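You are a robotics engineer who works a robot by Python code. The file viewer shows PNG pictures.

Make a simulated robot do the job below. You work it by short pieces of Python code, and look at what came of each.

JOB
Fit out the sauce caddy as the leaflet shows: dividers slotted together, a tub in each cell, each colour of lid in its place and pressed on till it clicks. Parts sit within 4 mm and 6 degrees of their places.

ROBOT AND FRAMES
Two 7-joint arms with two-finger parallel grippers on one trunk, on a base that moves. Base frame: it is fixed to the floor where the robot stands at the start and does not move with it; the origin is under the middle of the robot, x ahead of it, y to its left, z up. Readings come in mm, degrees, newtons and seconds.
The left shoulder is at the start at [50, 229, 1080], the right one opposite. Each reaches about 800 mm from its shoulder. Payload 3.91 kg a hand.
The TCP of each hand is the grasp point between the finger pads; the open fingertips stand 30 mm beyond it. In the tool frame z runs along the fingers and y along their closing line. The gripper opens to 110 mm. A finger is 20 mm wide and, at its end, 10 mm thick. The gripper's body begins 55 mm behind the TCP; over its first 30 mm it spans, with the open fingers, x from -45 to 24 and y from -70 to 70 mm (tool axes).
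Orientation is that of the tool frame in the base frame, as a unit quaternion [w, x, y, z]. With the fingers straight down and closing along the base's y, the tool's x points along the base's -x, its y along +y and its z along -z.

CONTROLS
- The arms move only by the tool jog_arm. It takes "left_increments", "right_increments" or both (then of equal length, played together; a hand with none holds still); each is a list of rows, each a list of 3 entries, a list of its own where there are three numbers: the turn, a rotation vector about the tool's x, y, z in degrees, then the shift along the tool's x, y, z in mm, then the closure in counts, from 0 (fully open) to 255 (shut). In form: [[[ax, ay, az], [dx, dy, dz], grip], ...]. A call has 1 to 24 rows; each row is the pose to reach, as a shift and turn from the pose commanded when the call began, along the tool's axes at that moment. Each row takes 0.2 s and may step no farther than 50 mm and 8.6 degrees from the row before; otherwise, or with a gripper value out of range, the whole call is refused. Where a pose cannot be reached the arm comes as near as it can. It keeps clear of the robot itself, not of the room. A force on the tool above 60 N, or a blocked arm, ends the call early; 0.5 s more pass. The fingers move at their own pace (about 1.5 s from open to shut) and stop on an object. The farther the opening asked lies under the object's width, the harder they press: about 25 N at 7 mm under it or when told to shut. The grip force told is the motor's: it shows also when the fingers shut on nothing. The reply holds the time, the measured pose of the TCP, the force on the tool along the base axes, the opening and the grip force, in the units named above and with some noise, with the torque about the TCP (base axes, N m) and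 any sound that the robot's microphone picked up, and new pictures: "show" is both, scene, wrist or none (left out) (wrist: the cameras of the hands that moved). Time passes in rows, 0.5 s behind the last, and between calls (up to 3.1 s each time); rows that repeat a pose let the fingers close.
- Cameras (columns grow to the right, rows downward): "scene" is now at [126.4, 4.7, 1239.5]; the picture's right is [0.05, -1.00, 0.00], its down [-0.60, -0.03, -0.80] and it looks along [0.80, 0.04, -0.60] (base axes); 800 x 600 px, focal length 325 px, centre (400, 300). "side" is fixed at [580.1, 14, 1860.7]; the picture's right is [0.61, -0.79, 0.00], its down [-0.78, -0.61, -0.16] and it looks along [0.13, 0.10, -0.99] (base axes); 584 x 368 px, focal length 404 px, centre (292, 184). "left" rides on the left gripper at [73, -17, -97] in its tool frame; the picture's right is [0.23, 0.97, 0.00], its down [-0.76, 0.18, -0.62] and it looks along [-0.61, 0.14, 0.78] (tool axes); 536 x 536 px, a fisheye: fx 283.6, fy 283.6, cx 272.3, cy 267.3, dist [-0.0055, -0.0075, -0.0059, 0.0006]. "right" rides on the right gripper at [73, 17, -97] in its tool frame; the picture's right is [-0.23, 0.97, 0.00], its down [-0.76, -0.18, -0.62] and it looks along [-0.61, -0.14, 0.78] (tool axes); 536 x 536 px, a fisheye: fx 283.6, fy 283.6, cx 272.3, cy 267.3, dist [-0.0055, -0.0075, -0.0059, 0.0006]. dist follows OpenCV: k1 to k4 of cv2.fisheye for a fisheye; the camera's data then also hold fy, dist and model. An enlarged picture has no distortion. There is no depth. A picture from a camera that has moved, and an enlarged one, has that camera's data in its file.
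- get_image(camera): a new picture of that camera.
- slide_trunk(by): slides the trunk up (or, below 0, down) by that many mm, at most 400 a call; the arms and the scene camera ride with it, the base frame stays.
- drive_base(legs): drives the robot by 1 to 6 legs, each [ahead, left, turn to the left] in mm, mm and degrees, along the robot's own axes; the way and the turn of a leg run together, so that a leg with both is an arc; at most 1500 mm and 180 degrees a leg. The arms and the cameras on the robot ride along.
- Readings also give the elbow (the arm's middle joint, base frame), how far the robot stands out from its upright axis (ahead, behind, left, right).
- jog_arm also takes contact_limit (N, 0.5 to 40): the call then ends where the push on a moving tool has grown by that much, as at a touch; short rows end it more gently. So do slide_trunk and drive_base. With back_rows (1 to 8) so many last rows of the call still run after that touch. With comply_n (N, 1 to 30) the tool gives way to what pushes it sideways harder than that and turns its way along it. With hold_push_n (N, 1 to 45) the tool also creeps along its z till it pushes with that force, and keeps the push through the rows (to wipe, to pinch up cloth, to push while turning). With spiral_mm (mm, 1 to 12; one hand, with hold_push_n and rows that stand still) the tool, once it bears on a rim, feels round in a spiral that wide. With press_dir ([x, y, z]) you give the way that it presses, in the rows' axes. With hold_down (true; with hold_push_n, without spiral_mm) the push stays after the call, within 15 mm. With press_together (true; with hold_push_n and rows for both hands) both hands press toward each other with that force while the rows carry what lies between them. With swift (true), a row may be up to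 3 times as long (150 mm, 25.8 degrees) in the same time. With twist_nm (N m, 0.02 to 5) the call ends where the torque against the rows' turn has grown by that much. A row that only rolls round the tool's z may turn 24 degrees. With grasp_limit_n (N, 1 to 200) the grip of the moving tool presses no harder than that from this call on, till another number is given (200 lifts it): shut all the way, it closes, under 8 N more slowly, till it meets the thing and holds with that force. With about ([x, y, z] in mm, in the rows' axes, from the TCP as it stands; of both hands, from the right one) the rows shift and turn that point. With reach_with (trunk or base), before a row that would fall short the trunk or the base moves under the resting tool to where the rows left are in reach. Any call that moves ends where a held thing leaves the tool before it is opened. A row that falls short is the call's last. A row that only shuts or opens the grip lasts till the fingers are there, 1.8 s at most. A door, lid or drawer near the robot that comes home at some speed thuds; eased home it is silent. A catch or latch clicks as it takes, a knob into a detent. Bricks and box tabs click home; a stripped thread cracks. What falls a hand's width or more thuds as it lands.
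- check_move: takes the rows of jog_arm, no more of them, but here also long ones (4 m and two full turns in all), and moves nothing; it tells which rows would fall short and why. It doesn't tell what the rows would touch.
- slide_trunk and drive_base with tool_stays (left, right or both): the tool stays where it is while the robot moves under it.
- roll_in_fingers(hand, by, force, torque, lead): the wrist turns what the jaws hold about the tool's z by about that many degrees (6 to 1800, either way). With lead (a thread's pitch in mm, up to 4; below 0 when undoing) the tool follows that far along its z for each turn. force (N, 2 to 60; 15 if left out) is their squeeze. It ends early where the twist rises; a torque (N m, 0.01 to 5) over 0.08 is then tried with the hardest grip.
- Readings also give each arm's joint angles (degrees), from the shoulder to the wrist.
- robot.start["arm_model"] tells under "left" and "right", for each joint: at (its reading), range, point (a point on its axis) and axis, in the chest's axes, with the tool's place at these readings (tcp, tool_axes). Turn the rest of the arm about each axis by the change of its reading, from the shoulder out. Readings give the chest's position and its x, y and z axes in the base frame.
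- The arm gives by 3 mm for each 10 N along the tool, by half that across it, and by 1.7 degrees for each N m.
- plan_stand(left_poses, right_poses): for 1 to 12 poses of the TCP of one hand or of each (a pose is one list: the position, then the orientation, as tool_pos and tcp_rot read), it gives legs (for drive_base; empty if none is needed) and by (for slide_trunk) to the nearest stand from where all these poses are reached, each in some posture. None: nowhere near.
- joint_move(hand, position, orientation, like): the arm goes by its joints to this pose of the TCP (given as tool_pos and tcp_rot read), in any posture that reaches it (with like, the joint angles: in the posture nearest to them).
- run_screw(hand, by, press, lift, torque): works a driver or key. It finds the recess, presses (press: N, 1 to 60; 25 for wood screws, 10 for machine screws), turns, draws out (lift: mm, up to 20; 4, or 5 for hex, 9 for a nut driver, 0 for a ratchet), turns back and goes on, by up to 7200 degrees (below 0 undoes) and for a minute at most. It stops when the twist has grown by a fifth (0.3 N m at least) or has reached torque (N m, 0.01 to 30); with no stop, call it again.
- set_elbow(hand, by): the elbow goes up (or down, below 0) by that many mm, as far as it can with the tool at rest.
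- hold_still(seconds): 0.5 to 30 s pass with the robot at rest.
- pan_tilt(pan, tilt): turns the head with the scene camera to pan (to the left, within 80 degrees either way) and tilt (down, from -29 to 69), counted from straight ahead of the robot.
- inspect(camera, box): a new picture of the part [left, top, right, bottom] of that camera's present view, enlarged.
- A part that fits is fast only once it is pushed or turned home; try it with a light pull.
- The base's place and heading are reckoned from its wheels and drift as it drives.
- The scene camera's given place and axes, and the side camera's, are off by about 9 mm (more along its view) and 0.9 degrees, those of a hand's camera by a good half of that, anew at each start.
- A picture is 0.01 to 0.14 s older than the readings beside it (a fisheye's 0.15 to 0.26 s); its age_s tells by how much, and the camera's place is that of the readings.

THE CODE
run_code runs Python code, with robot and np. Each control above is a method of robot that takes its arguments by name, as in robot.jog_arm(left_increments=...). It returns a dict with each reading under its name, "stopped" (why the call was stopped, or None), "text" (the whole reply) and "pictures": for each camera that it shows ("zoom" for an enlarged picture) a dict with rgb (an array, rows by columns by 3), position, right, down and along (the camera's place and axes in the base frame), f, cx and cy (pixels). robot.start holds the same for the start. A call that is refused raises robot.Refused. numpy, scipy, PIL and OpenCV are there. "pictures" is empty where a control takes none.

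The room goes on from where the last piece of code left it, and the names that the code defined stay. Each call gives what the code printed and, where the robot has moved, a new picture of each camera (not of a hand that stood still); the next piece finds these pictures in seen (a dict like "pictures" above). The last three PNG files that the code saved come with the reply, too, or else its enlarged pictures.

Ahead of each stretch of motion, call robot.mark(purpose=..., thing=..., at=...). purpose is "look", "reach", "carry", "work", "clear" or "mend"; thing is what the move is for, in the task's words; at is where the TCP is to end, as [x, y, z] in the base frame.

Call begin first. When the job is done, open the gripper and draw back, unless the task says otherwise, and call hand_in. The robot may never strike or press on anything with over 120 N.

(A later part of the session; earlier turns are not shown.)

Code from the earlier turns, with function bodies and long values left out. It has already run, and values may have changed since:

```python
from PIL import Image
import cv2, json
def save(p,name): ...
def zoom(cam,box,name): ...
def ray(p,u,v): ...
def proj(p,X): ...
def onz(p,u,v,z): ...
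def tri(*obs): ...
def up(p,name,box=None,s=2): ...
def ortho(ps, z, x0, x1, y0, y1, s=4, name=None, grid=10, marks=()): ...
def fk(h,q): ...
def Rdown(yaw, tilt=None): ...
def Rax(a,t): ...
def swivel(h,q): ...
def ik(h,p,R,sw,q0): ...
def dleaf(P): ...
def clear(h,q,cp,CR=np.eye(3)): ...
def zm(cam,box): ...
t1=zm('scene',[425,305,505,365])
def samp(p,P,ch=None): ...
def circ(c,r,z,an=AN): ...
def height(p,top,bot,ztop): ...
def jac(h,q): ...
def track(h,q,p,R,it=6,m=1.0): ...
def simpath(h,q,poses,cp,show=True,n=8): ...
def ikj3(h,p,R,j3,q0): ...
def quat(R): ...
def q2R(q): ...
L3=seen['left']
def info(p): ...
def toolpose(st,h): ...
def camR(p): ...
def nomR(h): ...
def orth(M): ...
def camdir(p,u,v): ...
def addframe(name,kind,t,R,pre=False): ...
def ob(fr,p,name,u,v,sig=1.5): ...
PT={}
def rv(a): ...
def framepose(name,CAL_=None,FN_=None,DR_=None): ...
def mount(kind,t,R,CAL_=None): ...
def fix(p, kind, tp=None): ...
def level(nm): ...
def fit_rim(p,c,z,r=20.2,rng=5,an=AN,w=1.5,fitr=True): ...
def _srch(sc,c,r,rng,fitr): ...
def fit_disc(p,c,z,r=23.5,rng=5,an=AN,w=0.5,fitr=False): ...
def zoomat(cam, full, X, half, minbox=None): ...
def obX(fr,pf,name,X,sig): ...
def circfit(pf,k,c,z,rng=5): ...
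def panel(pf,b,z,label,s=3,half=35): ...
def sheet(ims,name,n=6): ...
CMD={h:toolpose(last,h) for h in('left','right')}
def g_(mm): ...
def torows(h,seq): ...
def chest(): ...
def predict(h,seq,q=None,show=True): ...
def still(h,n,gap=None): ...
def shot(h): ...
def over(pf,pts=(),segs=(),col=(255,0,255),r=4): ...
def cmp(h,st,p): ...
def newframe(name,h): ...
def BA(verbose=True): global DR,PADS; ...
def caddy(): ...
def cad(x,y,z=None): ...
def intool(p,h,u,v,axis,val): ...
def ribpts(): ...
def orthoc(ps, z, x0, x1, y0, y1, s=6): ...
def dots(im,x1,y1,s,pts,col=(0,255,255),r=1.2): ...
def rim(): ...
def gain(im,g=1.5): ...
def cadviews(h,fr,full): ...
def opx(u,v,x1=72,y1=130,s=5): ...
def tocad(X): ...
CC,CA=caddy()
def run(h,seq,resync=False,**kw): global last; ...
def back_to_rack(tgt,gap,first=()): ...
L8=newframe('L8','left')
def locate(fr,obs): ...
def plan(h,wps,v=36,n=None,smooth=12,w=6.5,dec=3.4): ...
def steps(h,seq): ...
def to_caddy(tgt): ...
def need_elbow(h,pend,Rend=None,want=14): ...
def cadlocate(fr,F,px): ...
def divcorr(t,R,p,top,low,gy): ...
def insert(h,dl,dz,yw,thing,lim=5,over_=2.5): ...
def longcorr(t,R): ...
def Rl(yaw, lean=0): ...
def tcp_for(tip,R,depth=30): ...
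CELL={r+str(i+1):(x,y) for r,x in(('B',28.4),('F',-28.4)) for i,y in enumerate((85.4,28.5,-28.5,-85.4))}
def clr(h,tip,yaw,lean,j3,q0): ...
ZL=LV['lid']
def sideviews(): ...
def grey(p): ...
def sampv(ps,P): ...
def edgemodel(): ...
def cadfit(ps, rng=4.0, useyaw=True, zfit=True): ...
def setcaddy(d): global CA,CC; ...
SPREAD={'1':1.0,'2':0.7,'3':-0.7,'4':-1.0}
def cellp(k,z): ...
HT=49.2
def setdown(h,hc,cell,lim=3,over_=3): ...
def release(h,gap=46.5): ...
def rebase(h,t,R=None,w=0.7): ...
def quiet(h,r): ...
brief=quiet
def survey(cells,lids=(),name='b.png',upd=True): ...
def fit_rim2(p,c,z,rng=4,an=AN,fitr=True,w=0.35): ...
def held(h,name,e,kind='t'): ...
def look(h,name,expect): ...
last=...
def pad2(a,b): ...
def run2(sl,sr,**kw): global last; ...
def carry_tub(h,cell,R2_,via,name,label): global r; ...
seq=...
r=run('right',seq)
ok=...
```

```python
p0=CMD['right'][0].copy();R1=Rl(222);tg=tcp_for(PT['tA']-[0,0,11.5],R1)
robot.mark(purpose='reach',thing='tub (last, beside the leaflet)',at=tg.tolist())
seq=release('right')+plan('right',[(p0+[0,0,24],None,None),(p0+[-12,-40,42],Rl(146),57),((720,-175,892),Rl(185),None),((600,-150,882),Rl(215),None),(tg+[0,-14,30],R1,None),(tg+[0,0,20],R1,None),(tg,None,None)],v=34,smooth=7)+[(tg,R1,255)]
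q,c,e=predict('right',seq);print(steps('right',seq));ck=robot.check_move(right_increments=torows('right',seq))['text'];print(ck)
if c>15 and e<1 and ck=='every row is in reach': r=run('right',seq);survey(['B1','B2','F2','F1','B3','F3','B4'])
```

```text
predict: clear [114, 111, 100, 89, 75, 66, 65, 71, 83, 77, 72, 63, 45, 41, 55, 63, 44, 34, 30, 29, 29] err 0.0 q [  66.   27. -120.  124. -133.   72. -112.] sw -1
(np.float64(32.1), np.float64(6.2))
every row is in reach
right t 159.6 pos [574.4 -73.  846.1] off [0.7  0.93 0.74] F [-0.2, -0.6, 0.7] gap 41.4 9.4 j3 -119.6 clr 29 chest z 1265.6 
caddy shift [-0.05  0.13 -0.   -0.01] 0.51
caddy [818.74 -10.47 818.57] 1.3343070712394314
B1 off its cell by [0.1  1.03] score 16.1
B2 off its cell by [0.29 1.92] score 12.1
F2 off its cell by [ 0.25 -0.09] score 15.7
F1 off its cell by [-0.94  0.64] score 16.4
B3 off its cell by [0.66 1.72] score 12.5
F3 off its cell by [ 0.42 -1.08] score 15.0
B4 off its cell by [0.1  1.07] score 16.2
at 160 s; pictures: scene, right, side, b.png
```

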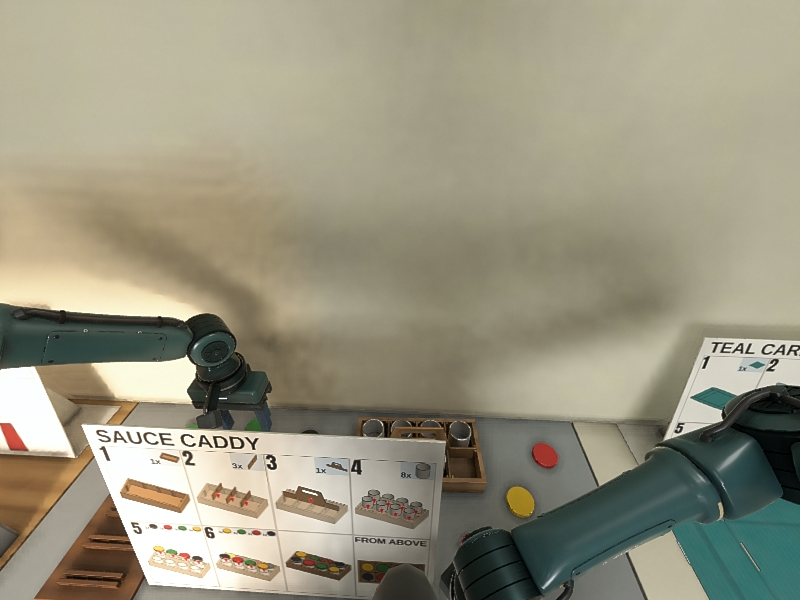

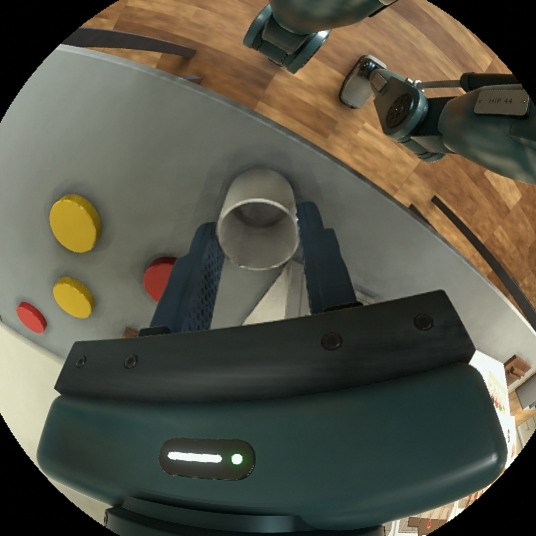

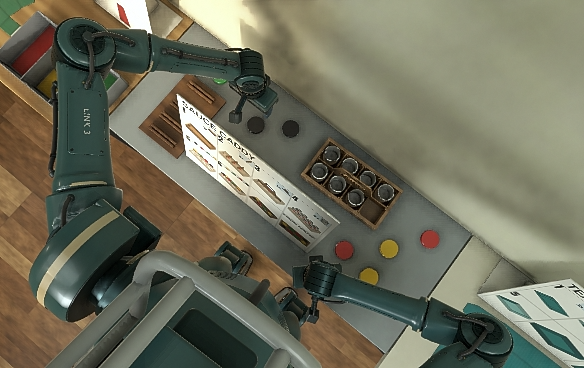

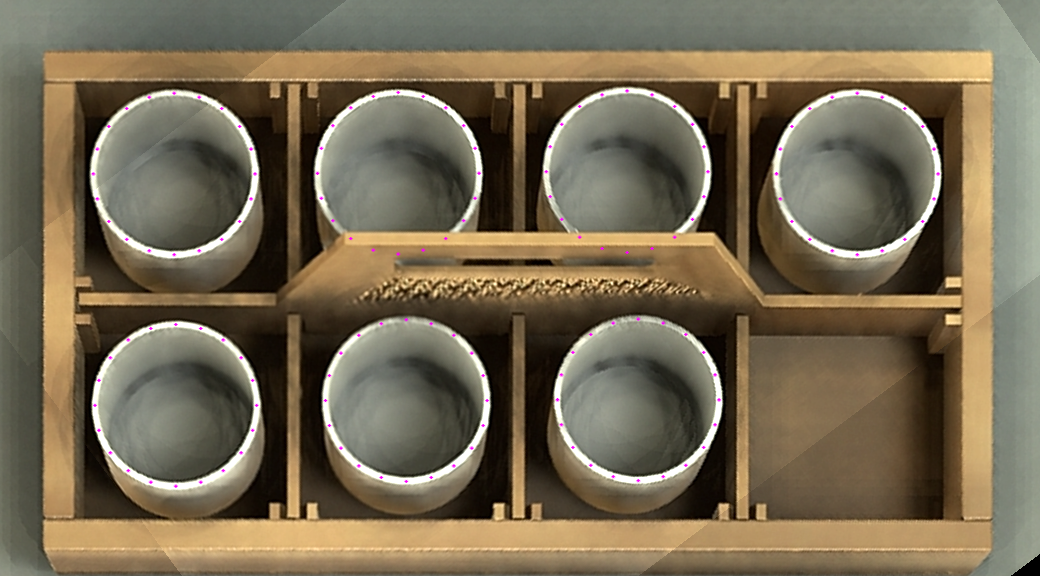

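```python
zleg=fix(zm('right',[330,20,536,226]),'right',toolpose(last,'right'));Rleg=fix(robot.get_image(camera='right')['pictures']['right'],'right',toolpose(last,'right'))
F8=fix(L8,'left','L8')
def planeview(pf,y,x0,x1,z0,z1,s=1.2):
    xx=x0+(np.arange(int((x1-x0)*s))+.5)/s;zz=z1-(np.arange(int((z1-z0)*s))+.5)/s;X,Z=np.meshgrid(xx,zz)
    uv=proj(pf,np.c_[X.ravel(),np.full(X.size,y),Z.ravel()]).astype(np.float32).reshape(*X.shape,2)-.5
    im=cv2.remap(pf['rgb'],uv[...,0],uv[...,1],cv2.INTER_CUBIC)
    for x in range(x0,x1,50): cv2.putText(im,str(x),(int((x-x0)*s),12),0,.4,(255,255,0),1);cv2.line(im,(int((x-x0)*s),0),(int((x-x0)*s),20),(255,255,0),1)
    for z in range(z0,z1,100): cv2.putText(im,str(z),(0,int((z1-z)*s)),0,.4,(255,255,0),1)
    cv2.rectangle(im,(int((527-x0)*s),int((z1-778)*s)),(int((600-x0)*s),int((z1-750)*s)),(255,0,255),1);return im
Image.fromarray(np.hstack([planeview(fix(L4_,'left','L4') if 'L4_' in globals() else fix(L3,'left','L3'),150,250,600,400,1000),planeview(F8,150,250,600,400,1000),planeview(Rleg,150,250,600,400,1000)])).save('c.png')
SPREAD['4']=-0.7
ok=carry_tub('right','F4',Rl(222),lambda p0,tg:[(p0+[0,-3,18],None,None),(p0+[18,-65,28],None,None),((715,-165,892),None,None),(tg+[-15,-35,6],Rl(222),None)],'R24','front row, right cell');print(ok)
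```

```text
predict: clear [32, 42, 63, 56, 40, 38, 48, 62, 74, 75, 68, 66, 66, 66] err 0.0 q [  82.   27. -112.   94. -100.   65. -152.] sw 13
(np.float64(30.5), np.float64(0.0))
right t 162.6 pos [793.7 -96.2 897.9] off [1.35 1.   3.2 ] F [0.1, -0.2, -0.2] gap 41.4 8.6 j3 -111.6 clr 66 chest z 1265.4 
caddy fit [ 0.18 -0.12  0.23  0.38] 0.25 | tool-cmd [0.72 1.44 2.67]
held [791.84 -96.58 878.19] r 20.17 score 0.87 in tool [ 1.42  0.2  19.18]
predict: clear [67, 71, 75, 77, 77] err 0.0 q [  76.   25. -113.   88. -103.   61. -153.] sw 13
correct [ 0.79 -0.05  0.  ] down 45.4
right t 165.3 pos [793.  -96.9 852. ] off [-0.5  -0.37  4.36] F [-0.2, -0.5, 0.2] gap 41.4 9.0 j3 -113.2 clr 78 chest z 1265.4 STOP stopped in row 11 (right hand): the force on the tool changed by as much as was asked; the
   cmd now [793.5  -96.53 852.  ] row 10
went down 44.0
True
at 165 s; pictures: scene, right, side, c.png, a.png
```

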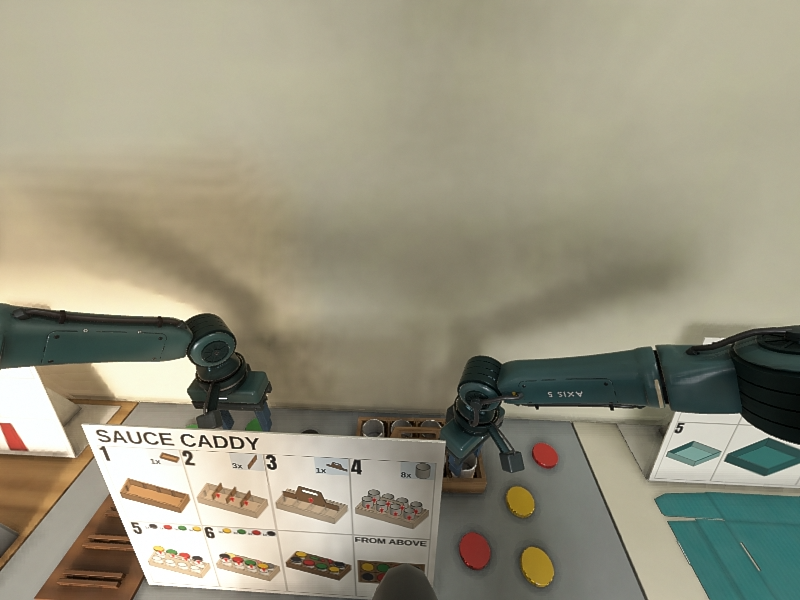

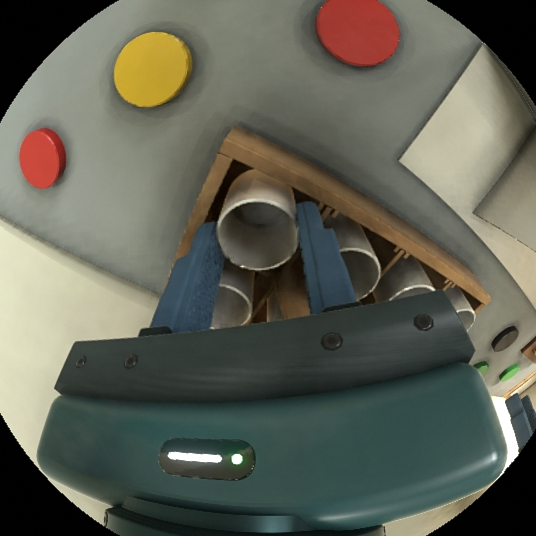

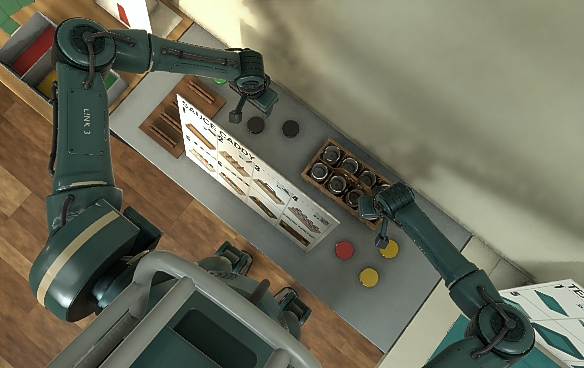

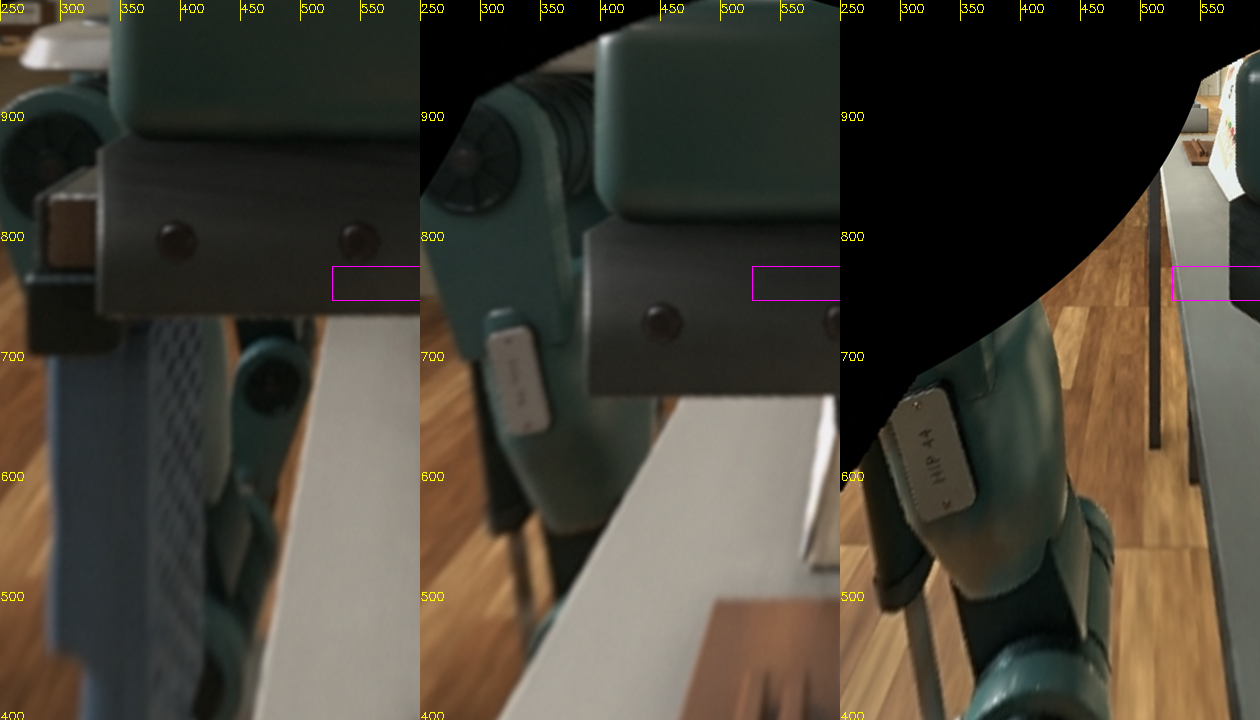

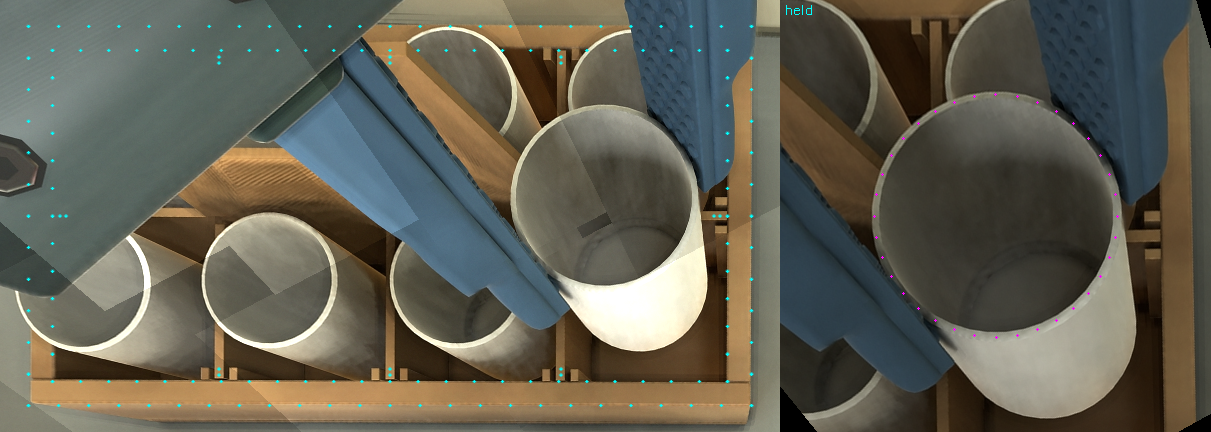

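```python
p0=CMD['right'][0].copy()
robot.mark(purpose='clear',thing='last tub',at=[800,-285,885])
seq=release('right')+plan('right',[(p0+[0,0,24],None,None),(p0+[0,-45,38],Rl(215),62),((800,-285,885),Rl(181),None)],v=32,smooth=8)
q,c,e=predict('right',seq)
r=run('right',seq);ALL=list(CELL);survey(ALL)
cp0,CR=chest()
for dx in(55,):
  cp=cp0+[dx,0,0]
  for h,q0,items in (('left',[80,20,-115,80,85,-60,50],[(k,PT[k]-[0,0,6],y) for k,y in(('k1',180),('k1',135),('k2',180),('k2',135),('g1',180),('g2',180))]+[(k,cad(*CELL[k],830),y) for k,y in(('B4',137),('B4',180),('B2',180),('F1',137),('F3',180))]),
                   ('right',[85,20,-115,90,-90,60,-120],[(k,PT[k]-[0,0,6],y) for k,y in(('r1',180),('r1',200),('y1',180),('r2',180))]+[(k,cad(*CELL[k],830),y) for k,y in(('B1',222),('B1',180),('B3',180),('F2',180),('F4',222))])):
    for nm,tip,yaw in items:
        o=[]
        for lean in(0,10):
            for j3 in(-105,-118,-135): s,q=clr(h,tip,yaw,lean,j3,q0);o.append(s)
            o.append('|')
        print(h,nm,yaw,''.join(o),q.round())
```

```text
predict: clear [78, 75, 77, 92, 112, 133, 155, 179, 199, 209, 211] err 0.0 q [  81.   52. -112.   94.  -99.   61. -136.] sw 18
right t 168.2 pos [ 802.3 -283.8  884.1] off [ 2.3  1.2 -0.9] F [0.1, 0.2, 0.2] gap 62.0 0.0 j3 -110.8 clr 212 chest z 1265.4 
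caddy shift [-0.03  0.08  0.09  0.  ] 0.51
caddy [818.75 -10.5  818.57] 1.3342470505284196
B1 off its cell by [0.1  1.07] score 16.0
B2 off its cell by [0.3 2. ] score 12.0
B3 off its cell by [0.74 1.75] score 12.6
B4 off its cell by [0.1  1.07] score 16.2
F1 off its cell by [-0.93  0.72] score 16.4
F2 off its cell by [ 0.25 -0.01] score 15.7
F3 off its cell by [ 0.43 -1.04] score 15.0
F4 off its cell by [-0.61 -0.16] score 16.1
left k1 180   11   35   60 |  23   49   76 | [  84.   26. -135.   78.  105.  -49.   45.]
left k1 135   11   35   60 |  22   48   75 | [  84.   23. -135.   80.   95.  -52.   12.]
left k2 180  -21   -7   13 |  -3   14   37 | [  84.   42. -135.   90.   94.  -48.   45.]
left k2 135  -21   -7   13 |  -7   12   35 | [  84.   40. -135.   93.   83.  -52.   13.]
left g1 180   16   31   52 |  26   43   67 | [  83.   36. -135.   69.  111.  -51.   25.]
left g2 180   57   60   63 |  53   59   66 | [  81.   48. -135.   61.  116.  -52.    4.]
left B4 137   47   68   80 |  35   49   58!| [  75.  -23. -125.   37.  109.  -71.   16.]
left B4 180   47   68   80 |  43   61   75 | [  80.  -22. -135.   40.  127.  -63.   53.]
left B2 180   55   79   79 |  57   89  100 | [  88.   -2. -135.   68.  120.  -53.   57.]
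left F1 137   29   32   32 |  43   46   46 | [  91.    6. -135.   90.  100.  -53.   34.]
left F3 180   31   31   31 |  48   50   50 | [  89.   -9. -135.   73.  118.  -50.   69.]
right r1 180    4    4    4 |  26   26   26 | [  80.   22. -135.  110. -109.   48.  -85.]
right r1 200   12   12   12 |   4    4    4 | [  80.   20. -135.  109. -109.   52. -103.]
right y1 180   92   92   92 |  92   92   92 | [  78.   43. -135.  116. -117.   50.  -96.]
right r2 180  210  210  210 | 220  220  220 | [  84.   36. -135.   80.  -77.   49. -142.]
right B1 222   68   77   86 |  63   73   84 | [  83.  -18. -135.   51.  -61.   63. -161.]
right B1 180   68   77   78 |  77   86   94 | [  85.  -14. -135.   54.  -55.   58. -124.]
right B3 180   81   81   81 | 101  101  101 | [  89.    4. -135.   73.  -63.   52. -124.]
right F2 180   25   25   25 |  45   45   45 | [  90.   -2. -135.   81.  -67.   49. -110.]
right F4 222   75   75   75 |  87   87   87 | [  91.   13. -135.   93.  -84.   53. -147.]
at 168 s; pictures: scene, right, side, b.png
```

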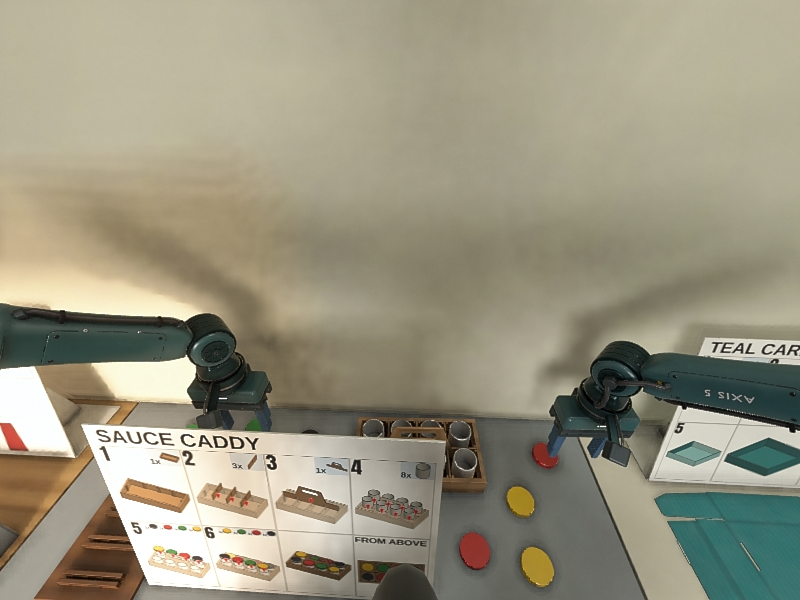

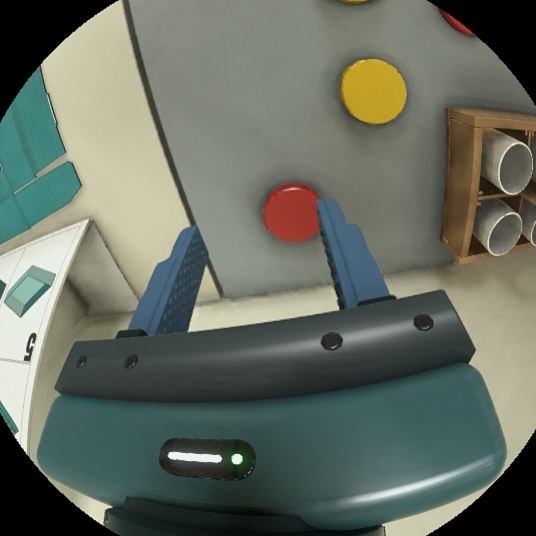

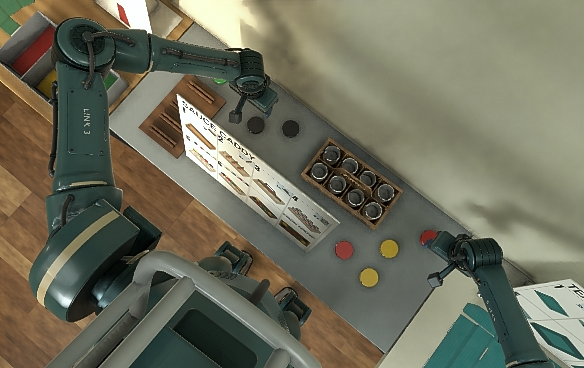

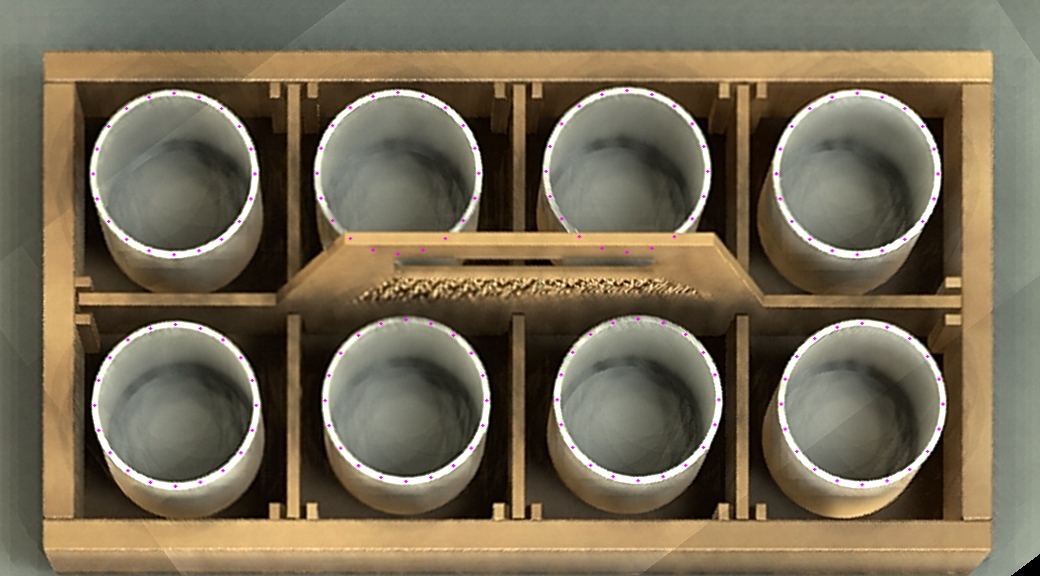

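```python
def scenecheck():
    Sf=fix(robot.get_image(camera='scene')['pictures']['scene'],'scene');out=[]
    for k in('y1','y2','r1'):
        u,v=proj(Sf,PT[k])[0]
        if 25<v<575:
            pf=fix(zoomat('scene',Sf,PT[k],32),'scene');b,s=circfit(pf,k,PT[k],ZL,7);print(k,b[:2]-PT[k][:2],round(s,1))
    Sn=fix(zoomat('scene',Sf,CC,135),'scene');print('caddy',cadfit([Sn],rng=6,zfit=False));save(Sn,'c.png')
scenecheck()
robot.mark(purpose='reach',thing='lids and the far cells',at=CMD['left'][0].tolist())
r=robot.drive_base(legs=[[55,0,0]],tool_stays='both');last=r;brief('left',r);brief('right',r);print(r['robot x, y, heading'],r['chest position'],r['chest axes'],r['left_joint angles'],r['right_joint angles'])
scenecheck()
```

```text
y1 [ 0.   -0.08] 9.9
y2 [ 0.17 -0.08] 9.7
r1 [0.17 0.  ] 7.8
caddy (array([ 0.16,  0.06,  0.  , -0.03]), np.float64(0.2918497475421689))
left t 170.8 pos [813.1 300.6 901.1] off [ 1.1  0.6 -0.9] F [0.1, 0.3, 0.3] gap 60.6 0.1 j3 -124.3 clr 36 chest z 1266.1 STOP stopped in leg 1: the robot was blocked (the scanner: something stands in the base's way);
   > stops so far: 1
right t 170.8 pos [ 802.  -284.1  884.3] off [ 2.   0.9 -0.7] F [-0.2, 0.2, 0.3] gap 62.0 0.0 j3 -111.2 clr 212 chest z 1266.1 STOP stopped in leg 1: the robot was blocked (the scanner: something stands in the base's way);
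   > stops so far: 1
[360.0, 12.6, -0.1] [363.9, 11.6, 1266.1] [[1.0, -0.0033, 0.0], [0.0033, 1.0, 0.0], [0.0, 0.0, 1.0]] [90.9, 50.3, -124.3, 95.6, 86.8, -56.5, 46.4] [79.1, 53.6, -111.2, 95.5, -100.3, 61.1, -135.8]
y1 [-0.16  0.  ] 9.9
y2 [0.08 0.  ] 9.8
r1 [0.08 0.08] 7.9
caddy (array([ 0.29,  0.22, -0.07, -0.17]), np.float64(0.30231448333642386))
at 171 s; pictures: scene, side, c.png
```

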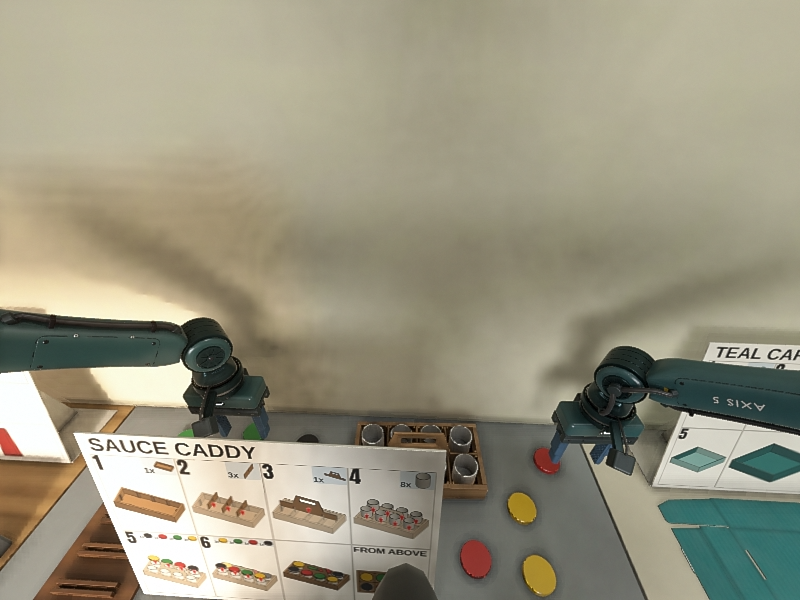

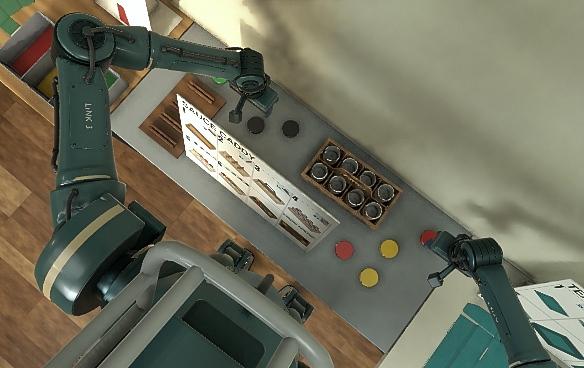

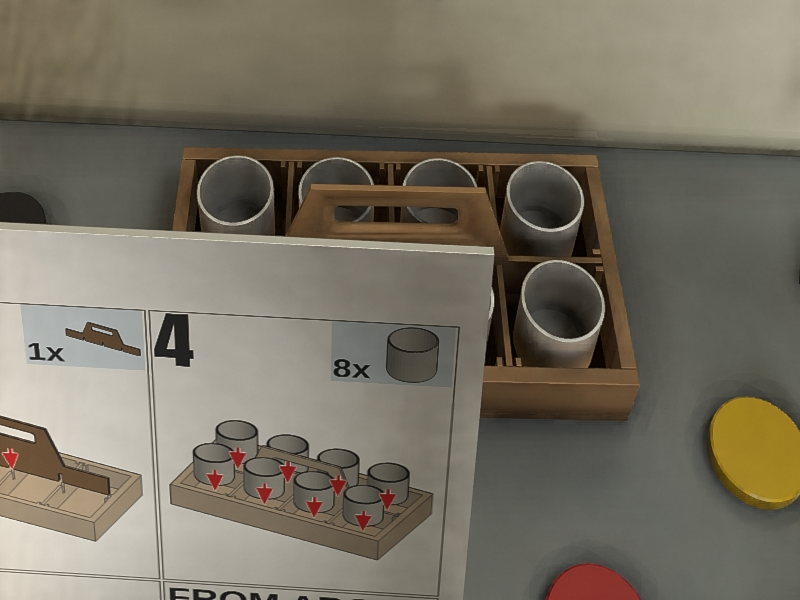

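```python
print(last['text'][-700:])
cp0,CR=chest()
for dd in([0,0,0],[0,0,15],[0,-35,15]):
  cp=cp0+dd;print(dd)
  for h,q0,items in (('left',[80,20,-115,80,85,-60,50],[(k,PT[k]-[0,0,6],y) for k,y in(('k1',180),('k2',180),('g1',180),('g2',180))]+[(k,cad(*CELL[k],829),y) for k,y in(('B4',137),('F1',137),('F3',180))]),
                   ('right',[85,20,-115,90,-90,60,-120],[(k,cad(*CELL[k],829),y) for k,y in(('B1',222),('F2',180))])):
    for nm,tip,yaw in items:
        o=[]
        for lean in((0,10) if nm not in('B4','B1') else (0,-8)):
            for j3 in(-105,-118,-135): s,q=clr(h,tip,yaw,lean,j3,q0);o.append(s);q118=q if (j3==-118 and lean==0) else globals().get('q118')
            o.append('|')
        print(h,nm,yaw,''.join(o),q118.round())
```

```text
4.1, 884.3]
right_tcp_rot: [-0.001, -0.013, 1.0, 0.001]
right_wrist_force: [-0.2, 0.2, 0.3]
right_wrist_torque: [-0.01, -0.03, -0.01]
right_finger_gap: 62.0
right_finger_force: 0.0
right_joint angles: [79.1, 53.6, -111.2, 95.5, -100.3, 61.1, -135.8]
right_elbow: [604.6, -457.6, 1221.9]
trunk travel left (down, up): [-487.0, 16.0]
robot x, y, heading: [360.0, 12.6, -0.1]
stands out: [498.0, 295.0, 530.0, 537.0]
chest position: [363.9, 11.6, 1266.1]
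chest axes: [[1.0, -0.0033, 0.0], [0.0033, 1.0, 0.0], [0.0, 0.0, 1.0]]
head pan, tilt: [2.8, 37.0]
stops so far: 1
stopped in leg 1: the robot was blocked (the scanner: something stands in the base's way); the commanded pose is now the measured one
[0, 0, 0]
left k1 180   -1   20   43 |   9   30   53 | [  75.   31. -118.   77.   84.  -53.   51.]
left k2 180  -30  -15    4 | -14    3   24 | [  74.   47. -118.   89.   77.  -51.   50.]
left g1 180    1   17   38 |   9   25   45 | [  75.   40. -118.   68.   93.  -51.   30.]
left g2 180   41   43   46 |  26   31   37 | [  73.   51. -118.   60.  103.  -49.    7.]
left B4 137   20   33   44 |  22   39   51 | [  74.  -18. -118.   38.   99.  -64.   15.]
left F1 137   14   32   33 |  25   46   47 | [  80.   18. -118.   89.   80.  -59.   33.]
left F3 180   18   31   31 |  26   46   50 | [  79.   -2. -118.   72.   87.  -61.   78.]
right B1 222   41   51   60 |  42   49   57 | [  77.   -9. -118.   52.  -84.   62. -159.]
right F2 180   25   25   25 |  45   45   45 | [  80.    6. -118.   80.  -96.   60. -102.]
[0, 0, 15]
left k1 180    2   22   44 |  12   32   54 | [  73.   30. -118.   74.   84.  -51.   50.]
left k2 180  -27  -12    6 | -10    6   27 | [  72.   46. -118.   87.   77.  -49.   49.]
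left g1 180    4   20   40 |  13   28   46 | [  73.   38. -118.   65.   94.  -49.   29.]
left g2 180   39   42   45 |  23   28   35 | [  71.   49. -118.   57.  104.  -48.    5.]
left B4 137   20   31   41 |  22   38   50 | [  71.  -20. -118.   33.   98.  -64.   13.]
left F1 137   15   32   33 |  26   46   47 | [  78.   17. -118.   87.   79.  -58.   33.]
left F3 180   17   31   31 |  27   45   50 | [  77.   -3. -118.   70.   86.  -60.   77.]
right B1 222   39   49   59 |  40   48   56 | [  75.  -10. -118.   49.  -85.   61. -160.]
right F2 180   25   25   25 |  45   45   45 | [  77.    5. -118.   77.  -97.   59. -103.]
[0, -35, 15]
left k1 180   -0   18   40 |  11   30   51 | [  73.   34. -118.   74.   85.  -51.   46.]
left k2 180  -28  -16    1 | -13    3   22 | [  72.   50. -118.   85.   79.  -48.   43.]
left g1 180    2   17   36 |  11   25   42 | [  72.   41. -118.   62.   97.  -49.   22.]
left g2 180   20   24   29 |  -0    6   13 | [  69.   49. -118.   50.  111.  -49.   -4.]
left B4 137   29   45   58 |  27   45   58 | [  74.  -12. -118.   46.   96.  -62.   17.]
left F1 137   12   29   33 |  24   44   47 | [  78.   23. -118.   90.   77.  -58.   31.]
left F3 180   18   31   31 |  29   49   50 | [  77.    4. -118.   76.   83.  -59.   77.]
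right B1 222   31   38   45 |  37   43   50 | [  72.  -18. -118.   38.  -83.   63. -164.]
right F2 180   25   25   25 |  45   45   45 | [  77.   -1. -118.   72.  -95.   60. -103.]
at 171 s; pictures: none, as the robot has not moved
```

```python
CMD['left']=toolpose(last,'left');CMD['right']=toolpose(last,'right')
HL=10.9
def lidfit(pf,e,rng=4,fitz=True):
    # e: expected centre of the lid's upper outer edge; far half of the upper edge and near half of the lower edge
    from scipy.optimize import minimize
    e=np.array(e,float);a0=np.arctan2(e[1]-pf['position'][1],e[0]-pf['position'][0]);af=a0+np.linspace(-1.35,1.35,60);an=af+np.pi
    def L(P): return np.log(samp(pf,P)+12)
    def sc(x,y,z):
        s=0
        for a,zz in((af,z),(an,z-HL)):
            v=np.linalg.norm(L(circ((x,y),23.5-.35,zz,a))-L(circ((x,y),23.5+.35,zz,a)),axis=1);s+=np.sqrt(np.clip(v,0,.5)).mean()
        return s
    g=np.arange(-rng,rng+.01,.5);c=pf['position']-e;k=c[:2]/c[2]
    cand=sorted([(-sc(e[0]+i+k[0]*dz,e[1]+j+k[1]*dz,e[2]+dz),i+k[0]*dz,j+k[1]*dz,dz) for i in g for j in g for dz in((-2.5,0,2.5) if fitz else(0,))])[:3]
    best=None
    for _,i,j,dz in cand:
        x0=e+[i,j,dz];r=minimize(lambda v:-sc(v[0],v[1],v[2] if fitz else e[2]),x0,method='Nelder-Mead',options=dict(initial_simplex=np.vstack([x0,x0+[[.3,0,0],[0,.3,0],[k[0],k[1],1]]]),xatol=.02,fatol=1e-5))
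        if best is None or r.fun<best.fun: best=r
    x=best.x.copy()
    if not fitz:x[2]=e[2]
    im=pf['rgb'].copy();im=np.clip(255*(im/255.)**0.6,0,255).astype(np.uint8)
    for P in np.vstack([circ(x,23.5,x[2],af[::4]),circ(x,23.5,x[2]-HL,an[::4])]):
        u,v=proj(pf,P)[0]-.5;cv2.circle(im,(int(u*16),int(v*16)),20,(255,0,255),-1,cv2.LINE_AA,4)
    return x,-best.fun,im
def seelid(h,name,e):
    full=newframe(name,h);F=fix(full,h,name);pf=fix(zoomat(h,F,np.array(e)-[0,0,5],30),h,name);x,s,im=lidfit(pf,e);t,R=framepose(name)
    print('lid at',x,'vs expected',x-e,'score',round(s,2),'| tool',t,'tool-cmd',t-CMD[h][0]);Image.fromarray(im).save('c.png');return x,t
R1=Rl(165);tgk=tcp_for(PT['k1']-[0,0,7],R1)
robot.mark(purpose='reach',thing='black lid',at=tgk.tolist())
seq=plan('left',[(tgk+[0,12,50],R1,60),(tgk+[0,0,30],None,None),(tgk+[0,0,14],None,None)],v=28,smooth=8)
q,c,e=predict('left',seq);predict('left',plan('left',[(tgk,R1,None)],n=4),q)
if c>15: r=run('left',seq);x,t=seelid('left','L25',PT['k1'])
```

```text
predict: clear [39, 47, 49, 49, 46, 38, 34, 33] err 0.0 q [  79.   31. -123.   79.   87.  -51.   37.] sw 26
predict: clear [44, 35, 28, 27] err 0.0 q [  78.   30. -123.   77.   87.  -50.   36.] sw 27
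left t 172.5 pos [843.5 213.1 828. ] off [1.43 0.87 2.39] F [-1.3, 0.2, -0.6] gap 60.6 0.0 j3 -121.7 clr 32 chest z 1266.1 
   > stops so far: 1
lid at [841.55 212.62 784.23] vs expected [-0.52  0.39 -4.38] score 1.34 | tool [842.65 213.95 826.58] tool-cmd [0.59 1.72 0.96]
at 173 s; pictures: scene, left, side, c.png
```

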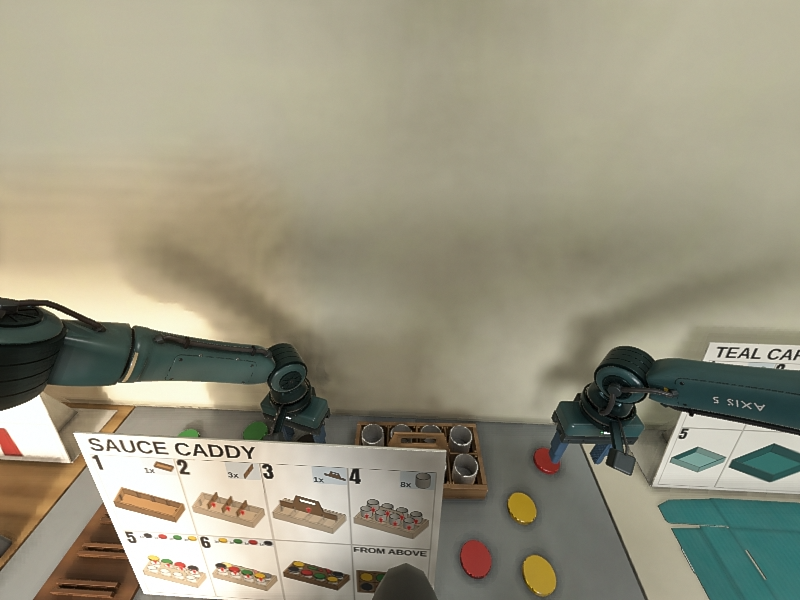

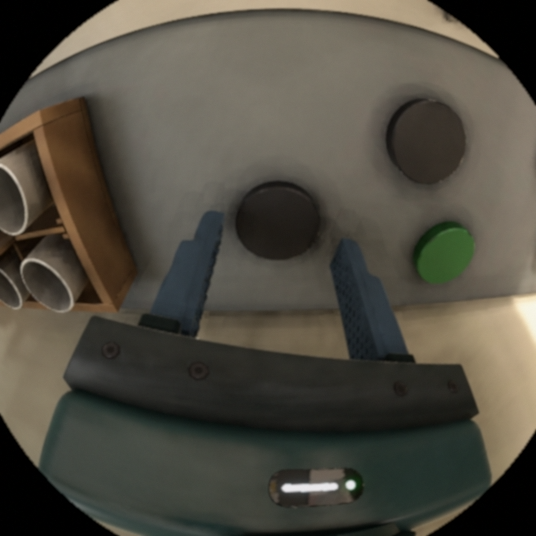

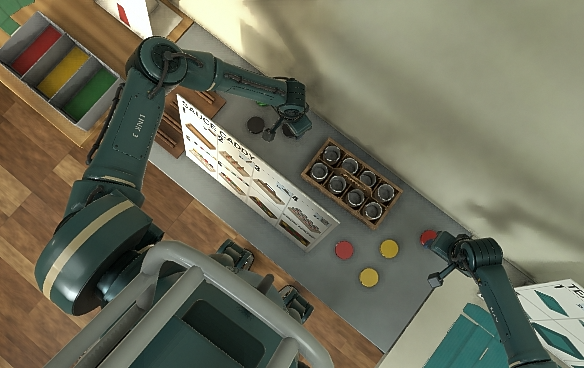

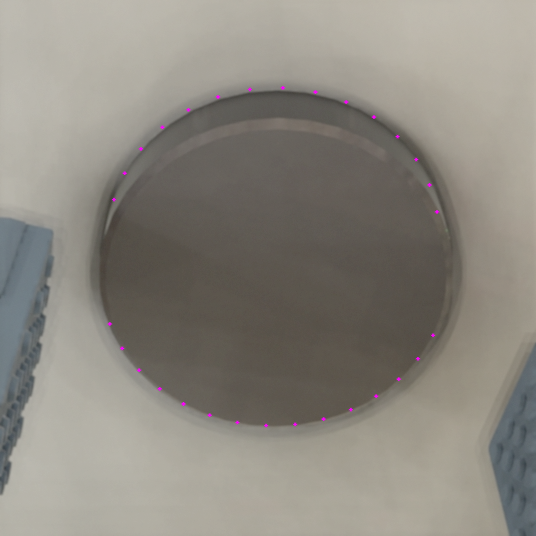

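```python
from scipy.optimize import minimize
def lidfree(pf,e,R_=23.5,hl=None,fixz=False):
    e=np.array(e,float);a0=np.arctan2(e[1]-pf['position'][1],e[0]-pf['position'][0]);af=a0+np.linspace(-1.55,1.55,70);an=af+np.pi
    def L(P): return np.log(samp(pf,P)+12)
    def sc(x,y,z,H,Rr):
        s=0
        for a,zz in((af,z),(an,z-H)):
            v=np.linalg.norm(L(circ((x,y),Rr-.25,zz,a))-L(circ((x,y),Rr+.25,zz,a)),axis=1);s+=np.sqrt(v).mean()
        return s
    best=None;c=pf['position']-e;k=c[:2]/c[2]
    for H in(7,9,11):
      for i in(-2,0,2):
        for j in(-1.5,0,1.5):
          x0=np.r_[e+[i,j,0],H];f=(lambda v:-sc(v[0],v[1],e[2],v[3],R_+(v[2]-e[2])*.15)) if fixz else (lambda v:-sc(*v,R_))
          r=minimize(f,x0,method='Nelder-Mead',options=dict(initial_simplex=np.vstack([x0,x0+[[.6,0,0,0],[0,.6,0,0],[k[0],k[1],1,0],[0,0,0,1]]]),xatol=.02,fatol=1e-5))
          if best is None or r.fun<best.fun: best=r
    return best.x,-best.fun
F=fix(robot.get_image(camera='left')['pictures']['left'],'left','L25')
for k in('k1','k2','g1'):
    pf=fix(zoomat('left',F,PT[k]-[0,0,5],30),'left','L25');x,s=lidfree(pf,PT[k]);print(k,x[:3]-PT[k],x[3],s)
print(cadfit(cadviews('left','L25',robot.get_image(camera='left')['pictures']['left'])))
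for k,p,fr,kind in(('r1',t1,'S0','scene'),):
    x,s=lidfree(fix(p,kind,fr),PT[k],fixz=True);print('scene',k,x[:2]-PT[k][:2],'R',23.5+(x[2]-PT[k][2])*.15,'H',x[3],s)
Rf=newframe('R25','right');F=fix(Rf,'right','R25');pf=fix(zoomat('right',F,PT['y2']-[0,0,5],30),'right','R25');x,s=lidfree(pf,PT['y2']);print('y2',x[:3]-PT['y2'],x[3],s);save(pf,'c.png')
```

```text
k1 [-4.3   0.75  0.59] 5.066701509118335 1.4277079105377197
k2 [-1.71 -0.69 -1.43] 7.538926084631127 1.3727984428405762
g1 [-1.28  0.1  -1.81] 8.778174366756208 1.2220790386199951
(array([-0.37,  1.35, -2.27,  0.17]), np.float64(0.13520851845082385))
scene r1 [-0.7   0.25] R 23.622285467249224 H 8.841341397366465 1.4741188287734985
y2 [-0.4  -1.67  2.62] 7.502805733117929 1.608933687210083
at 173 s; pictures: c.png
```

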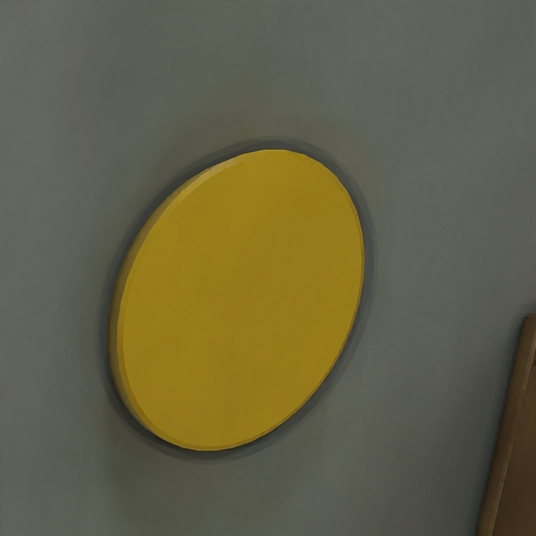

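```python
HL=8.8
x,t=seelid('left','L25',PT['k1'])
rel=x-t;print('lid from tool',rel)
CMD['left']=(CMD['left'][0]+[0.8,0.6,2.2],CMD['left'][1])
tg=np.array([PT['k1'][0],PT['k1'][1],812.6])
seq=plan('left',[(tg,R1,None)],n=3)+[(tg,R1,255)]
r=run('left',seq,grasp_limit_n=20)
```

```text
lid at [840.43 212.6  785.52] vs expected [-1.63  0.37 -3.09] score 1.32 | tool [842.65 213.95 826.58] tool-cmd [0.59 1.72 0.96]
lid from tool [ -2.22  -1.35 -41.06]
left t 174.3 pos [842.5 214.  812. ] off [ 0.43  1.77 -0.6 ] F [-0.4, -0.9, 0.4] gap 46.5 18.4 j3 -121.6 clr 24 chest z 1266.1 
   > stops so far: 1
at 174 s; pictures: scene, left, side, c.png
```

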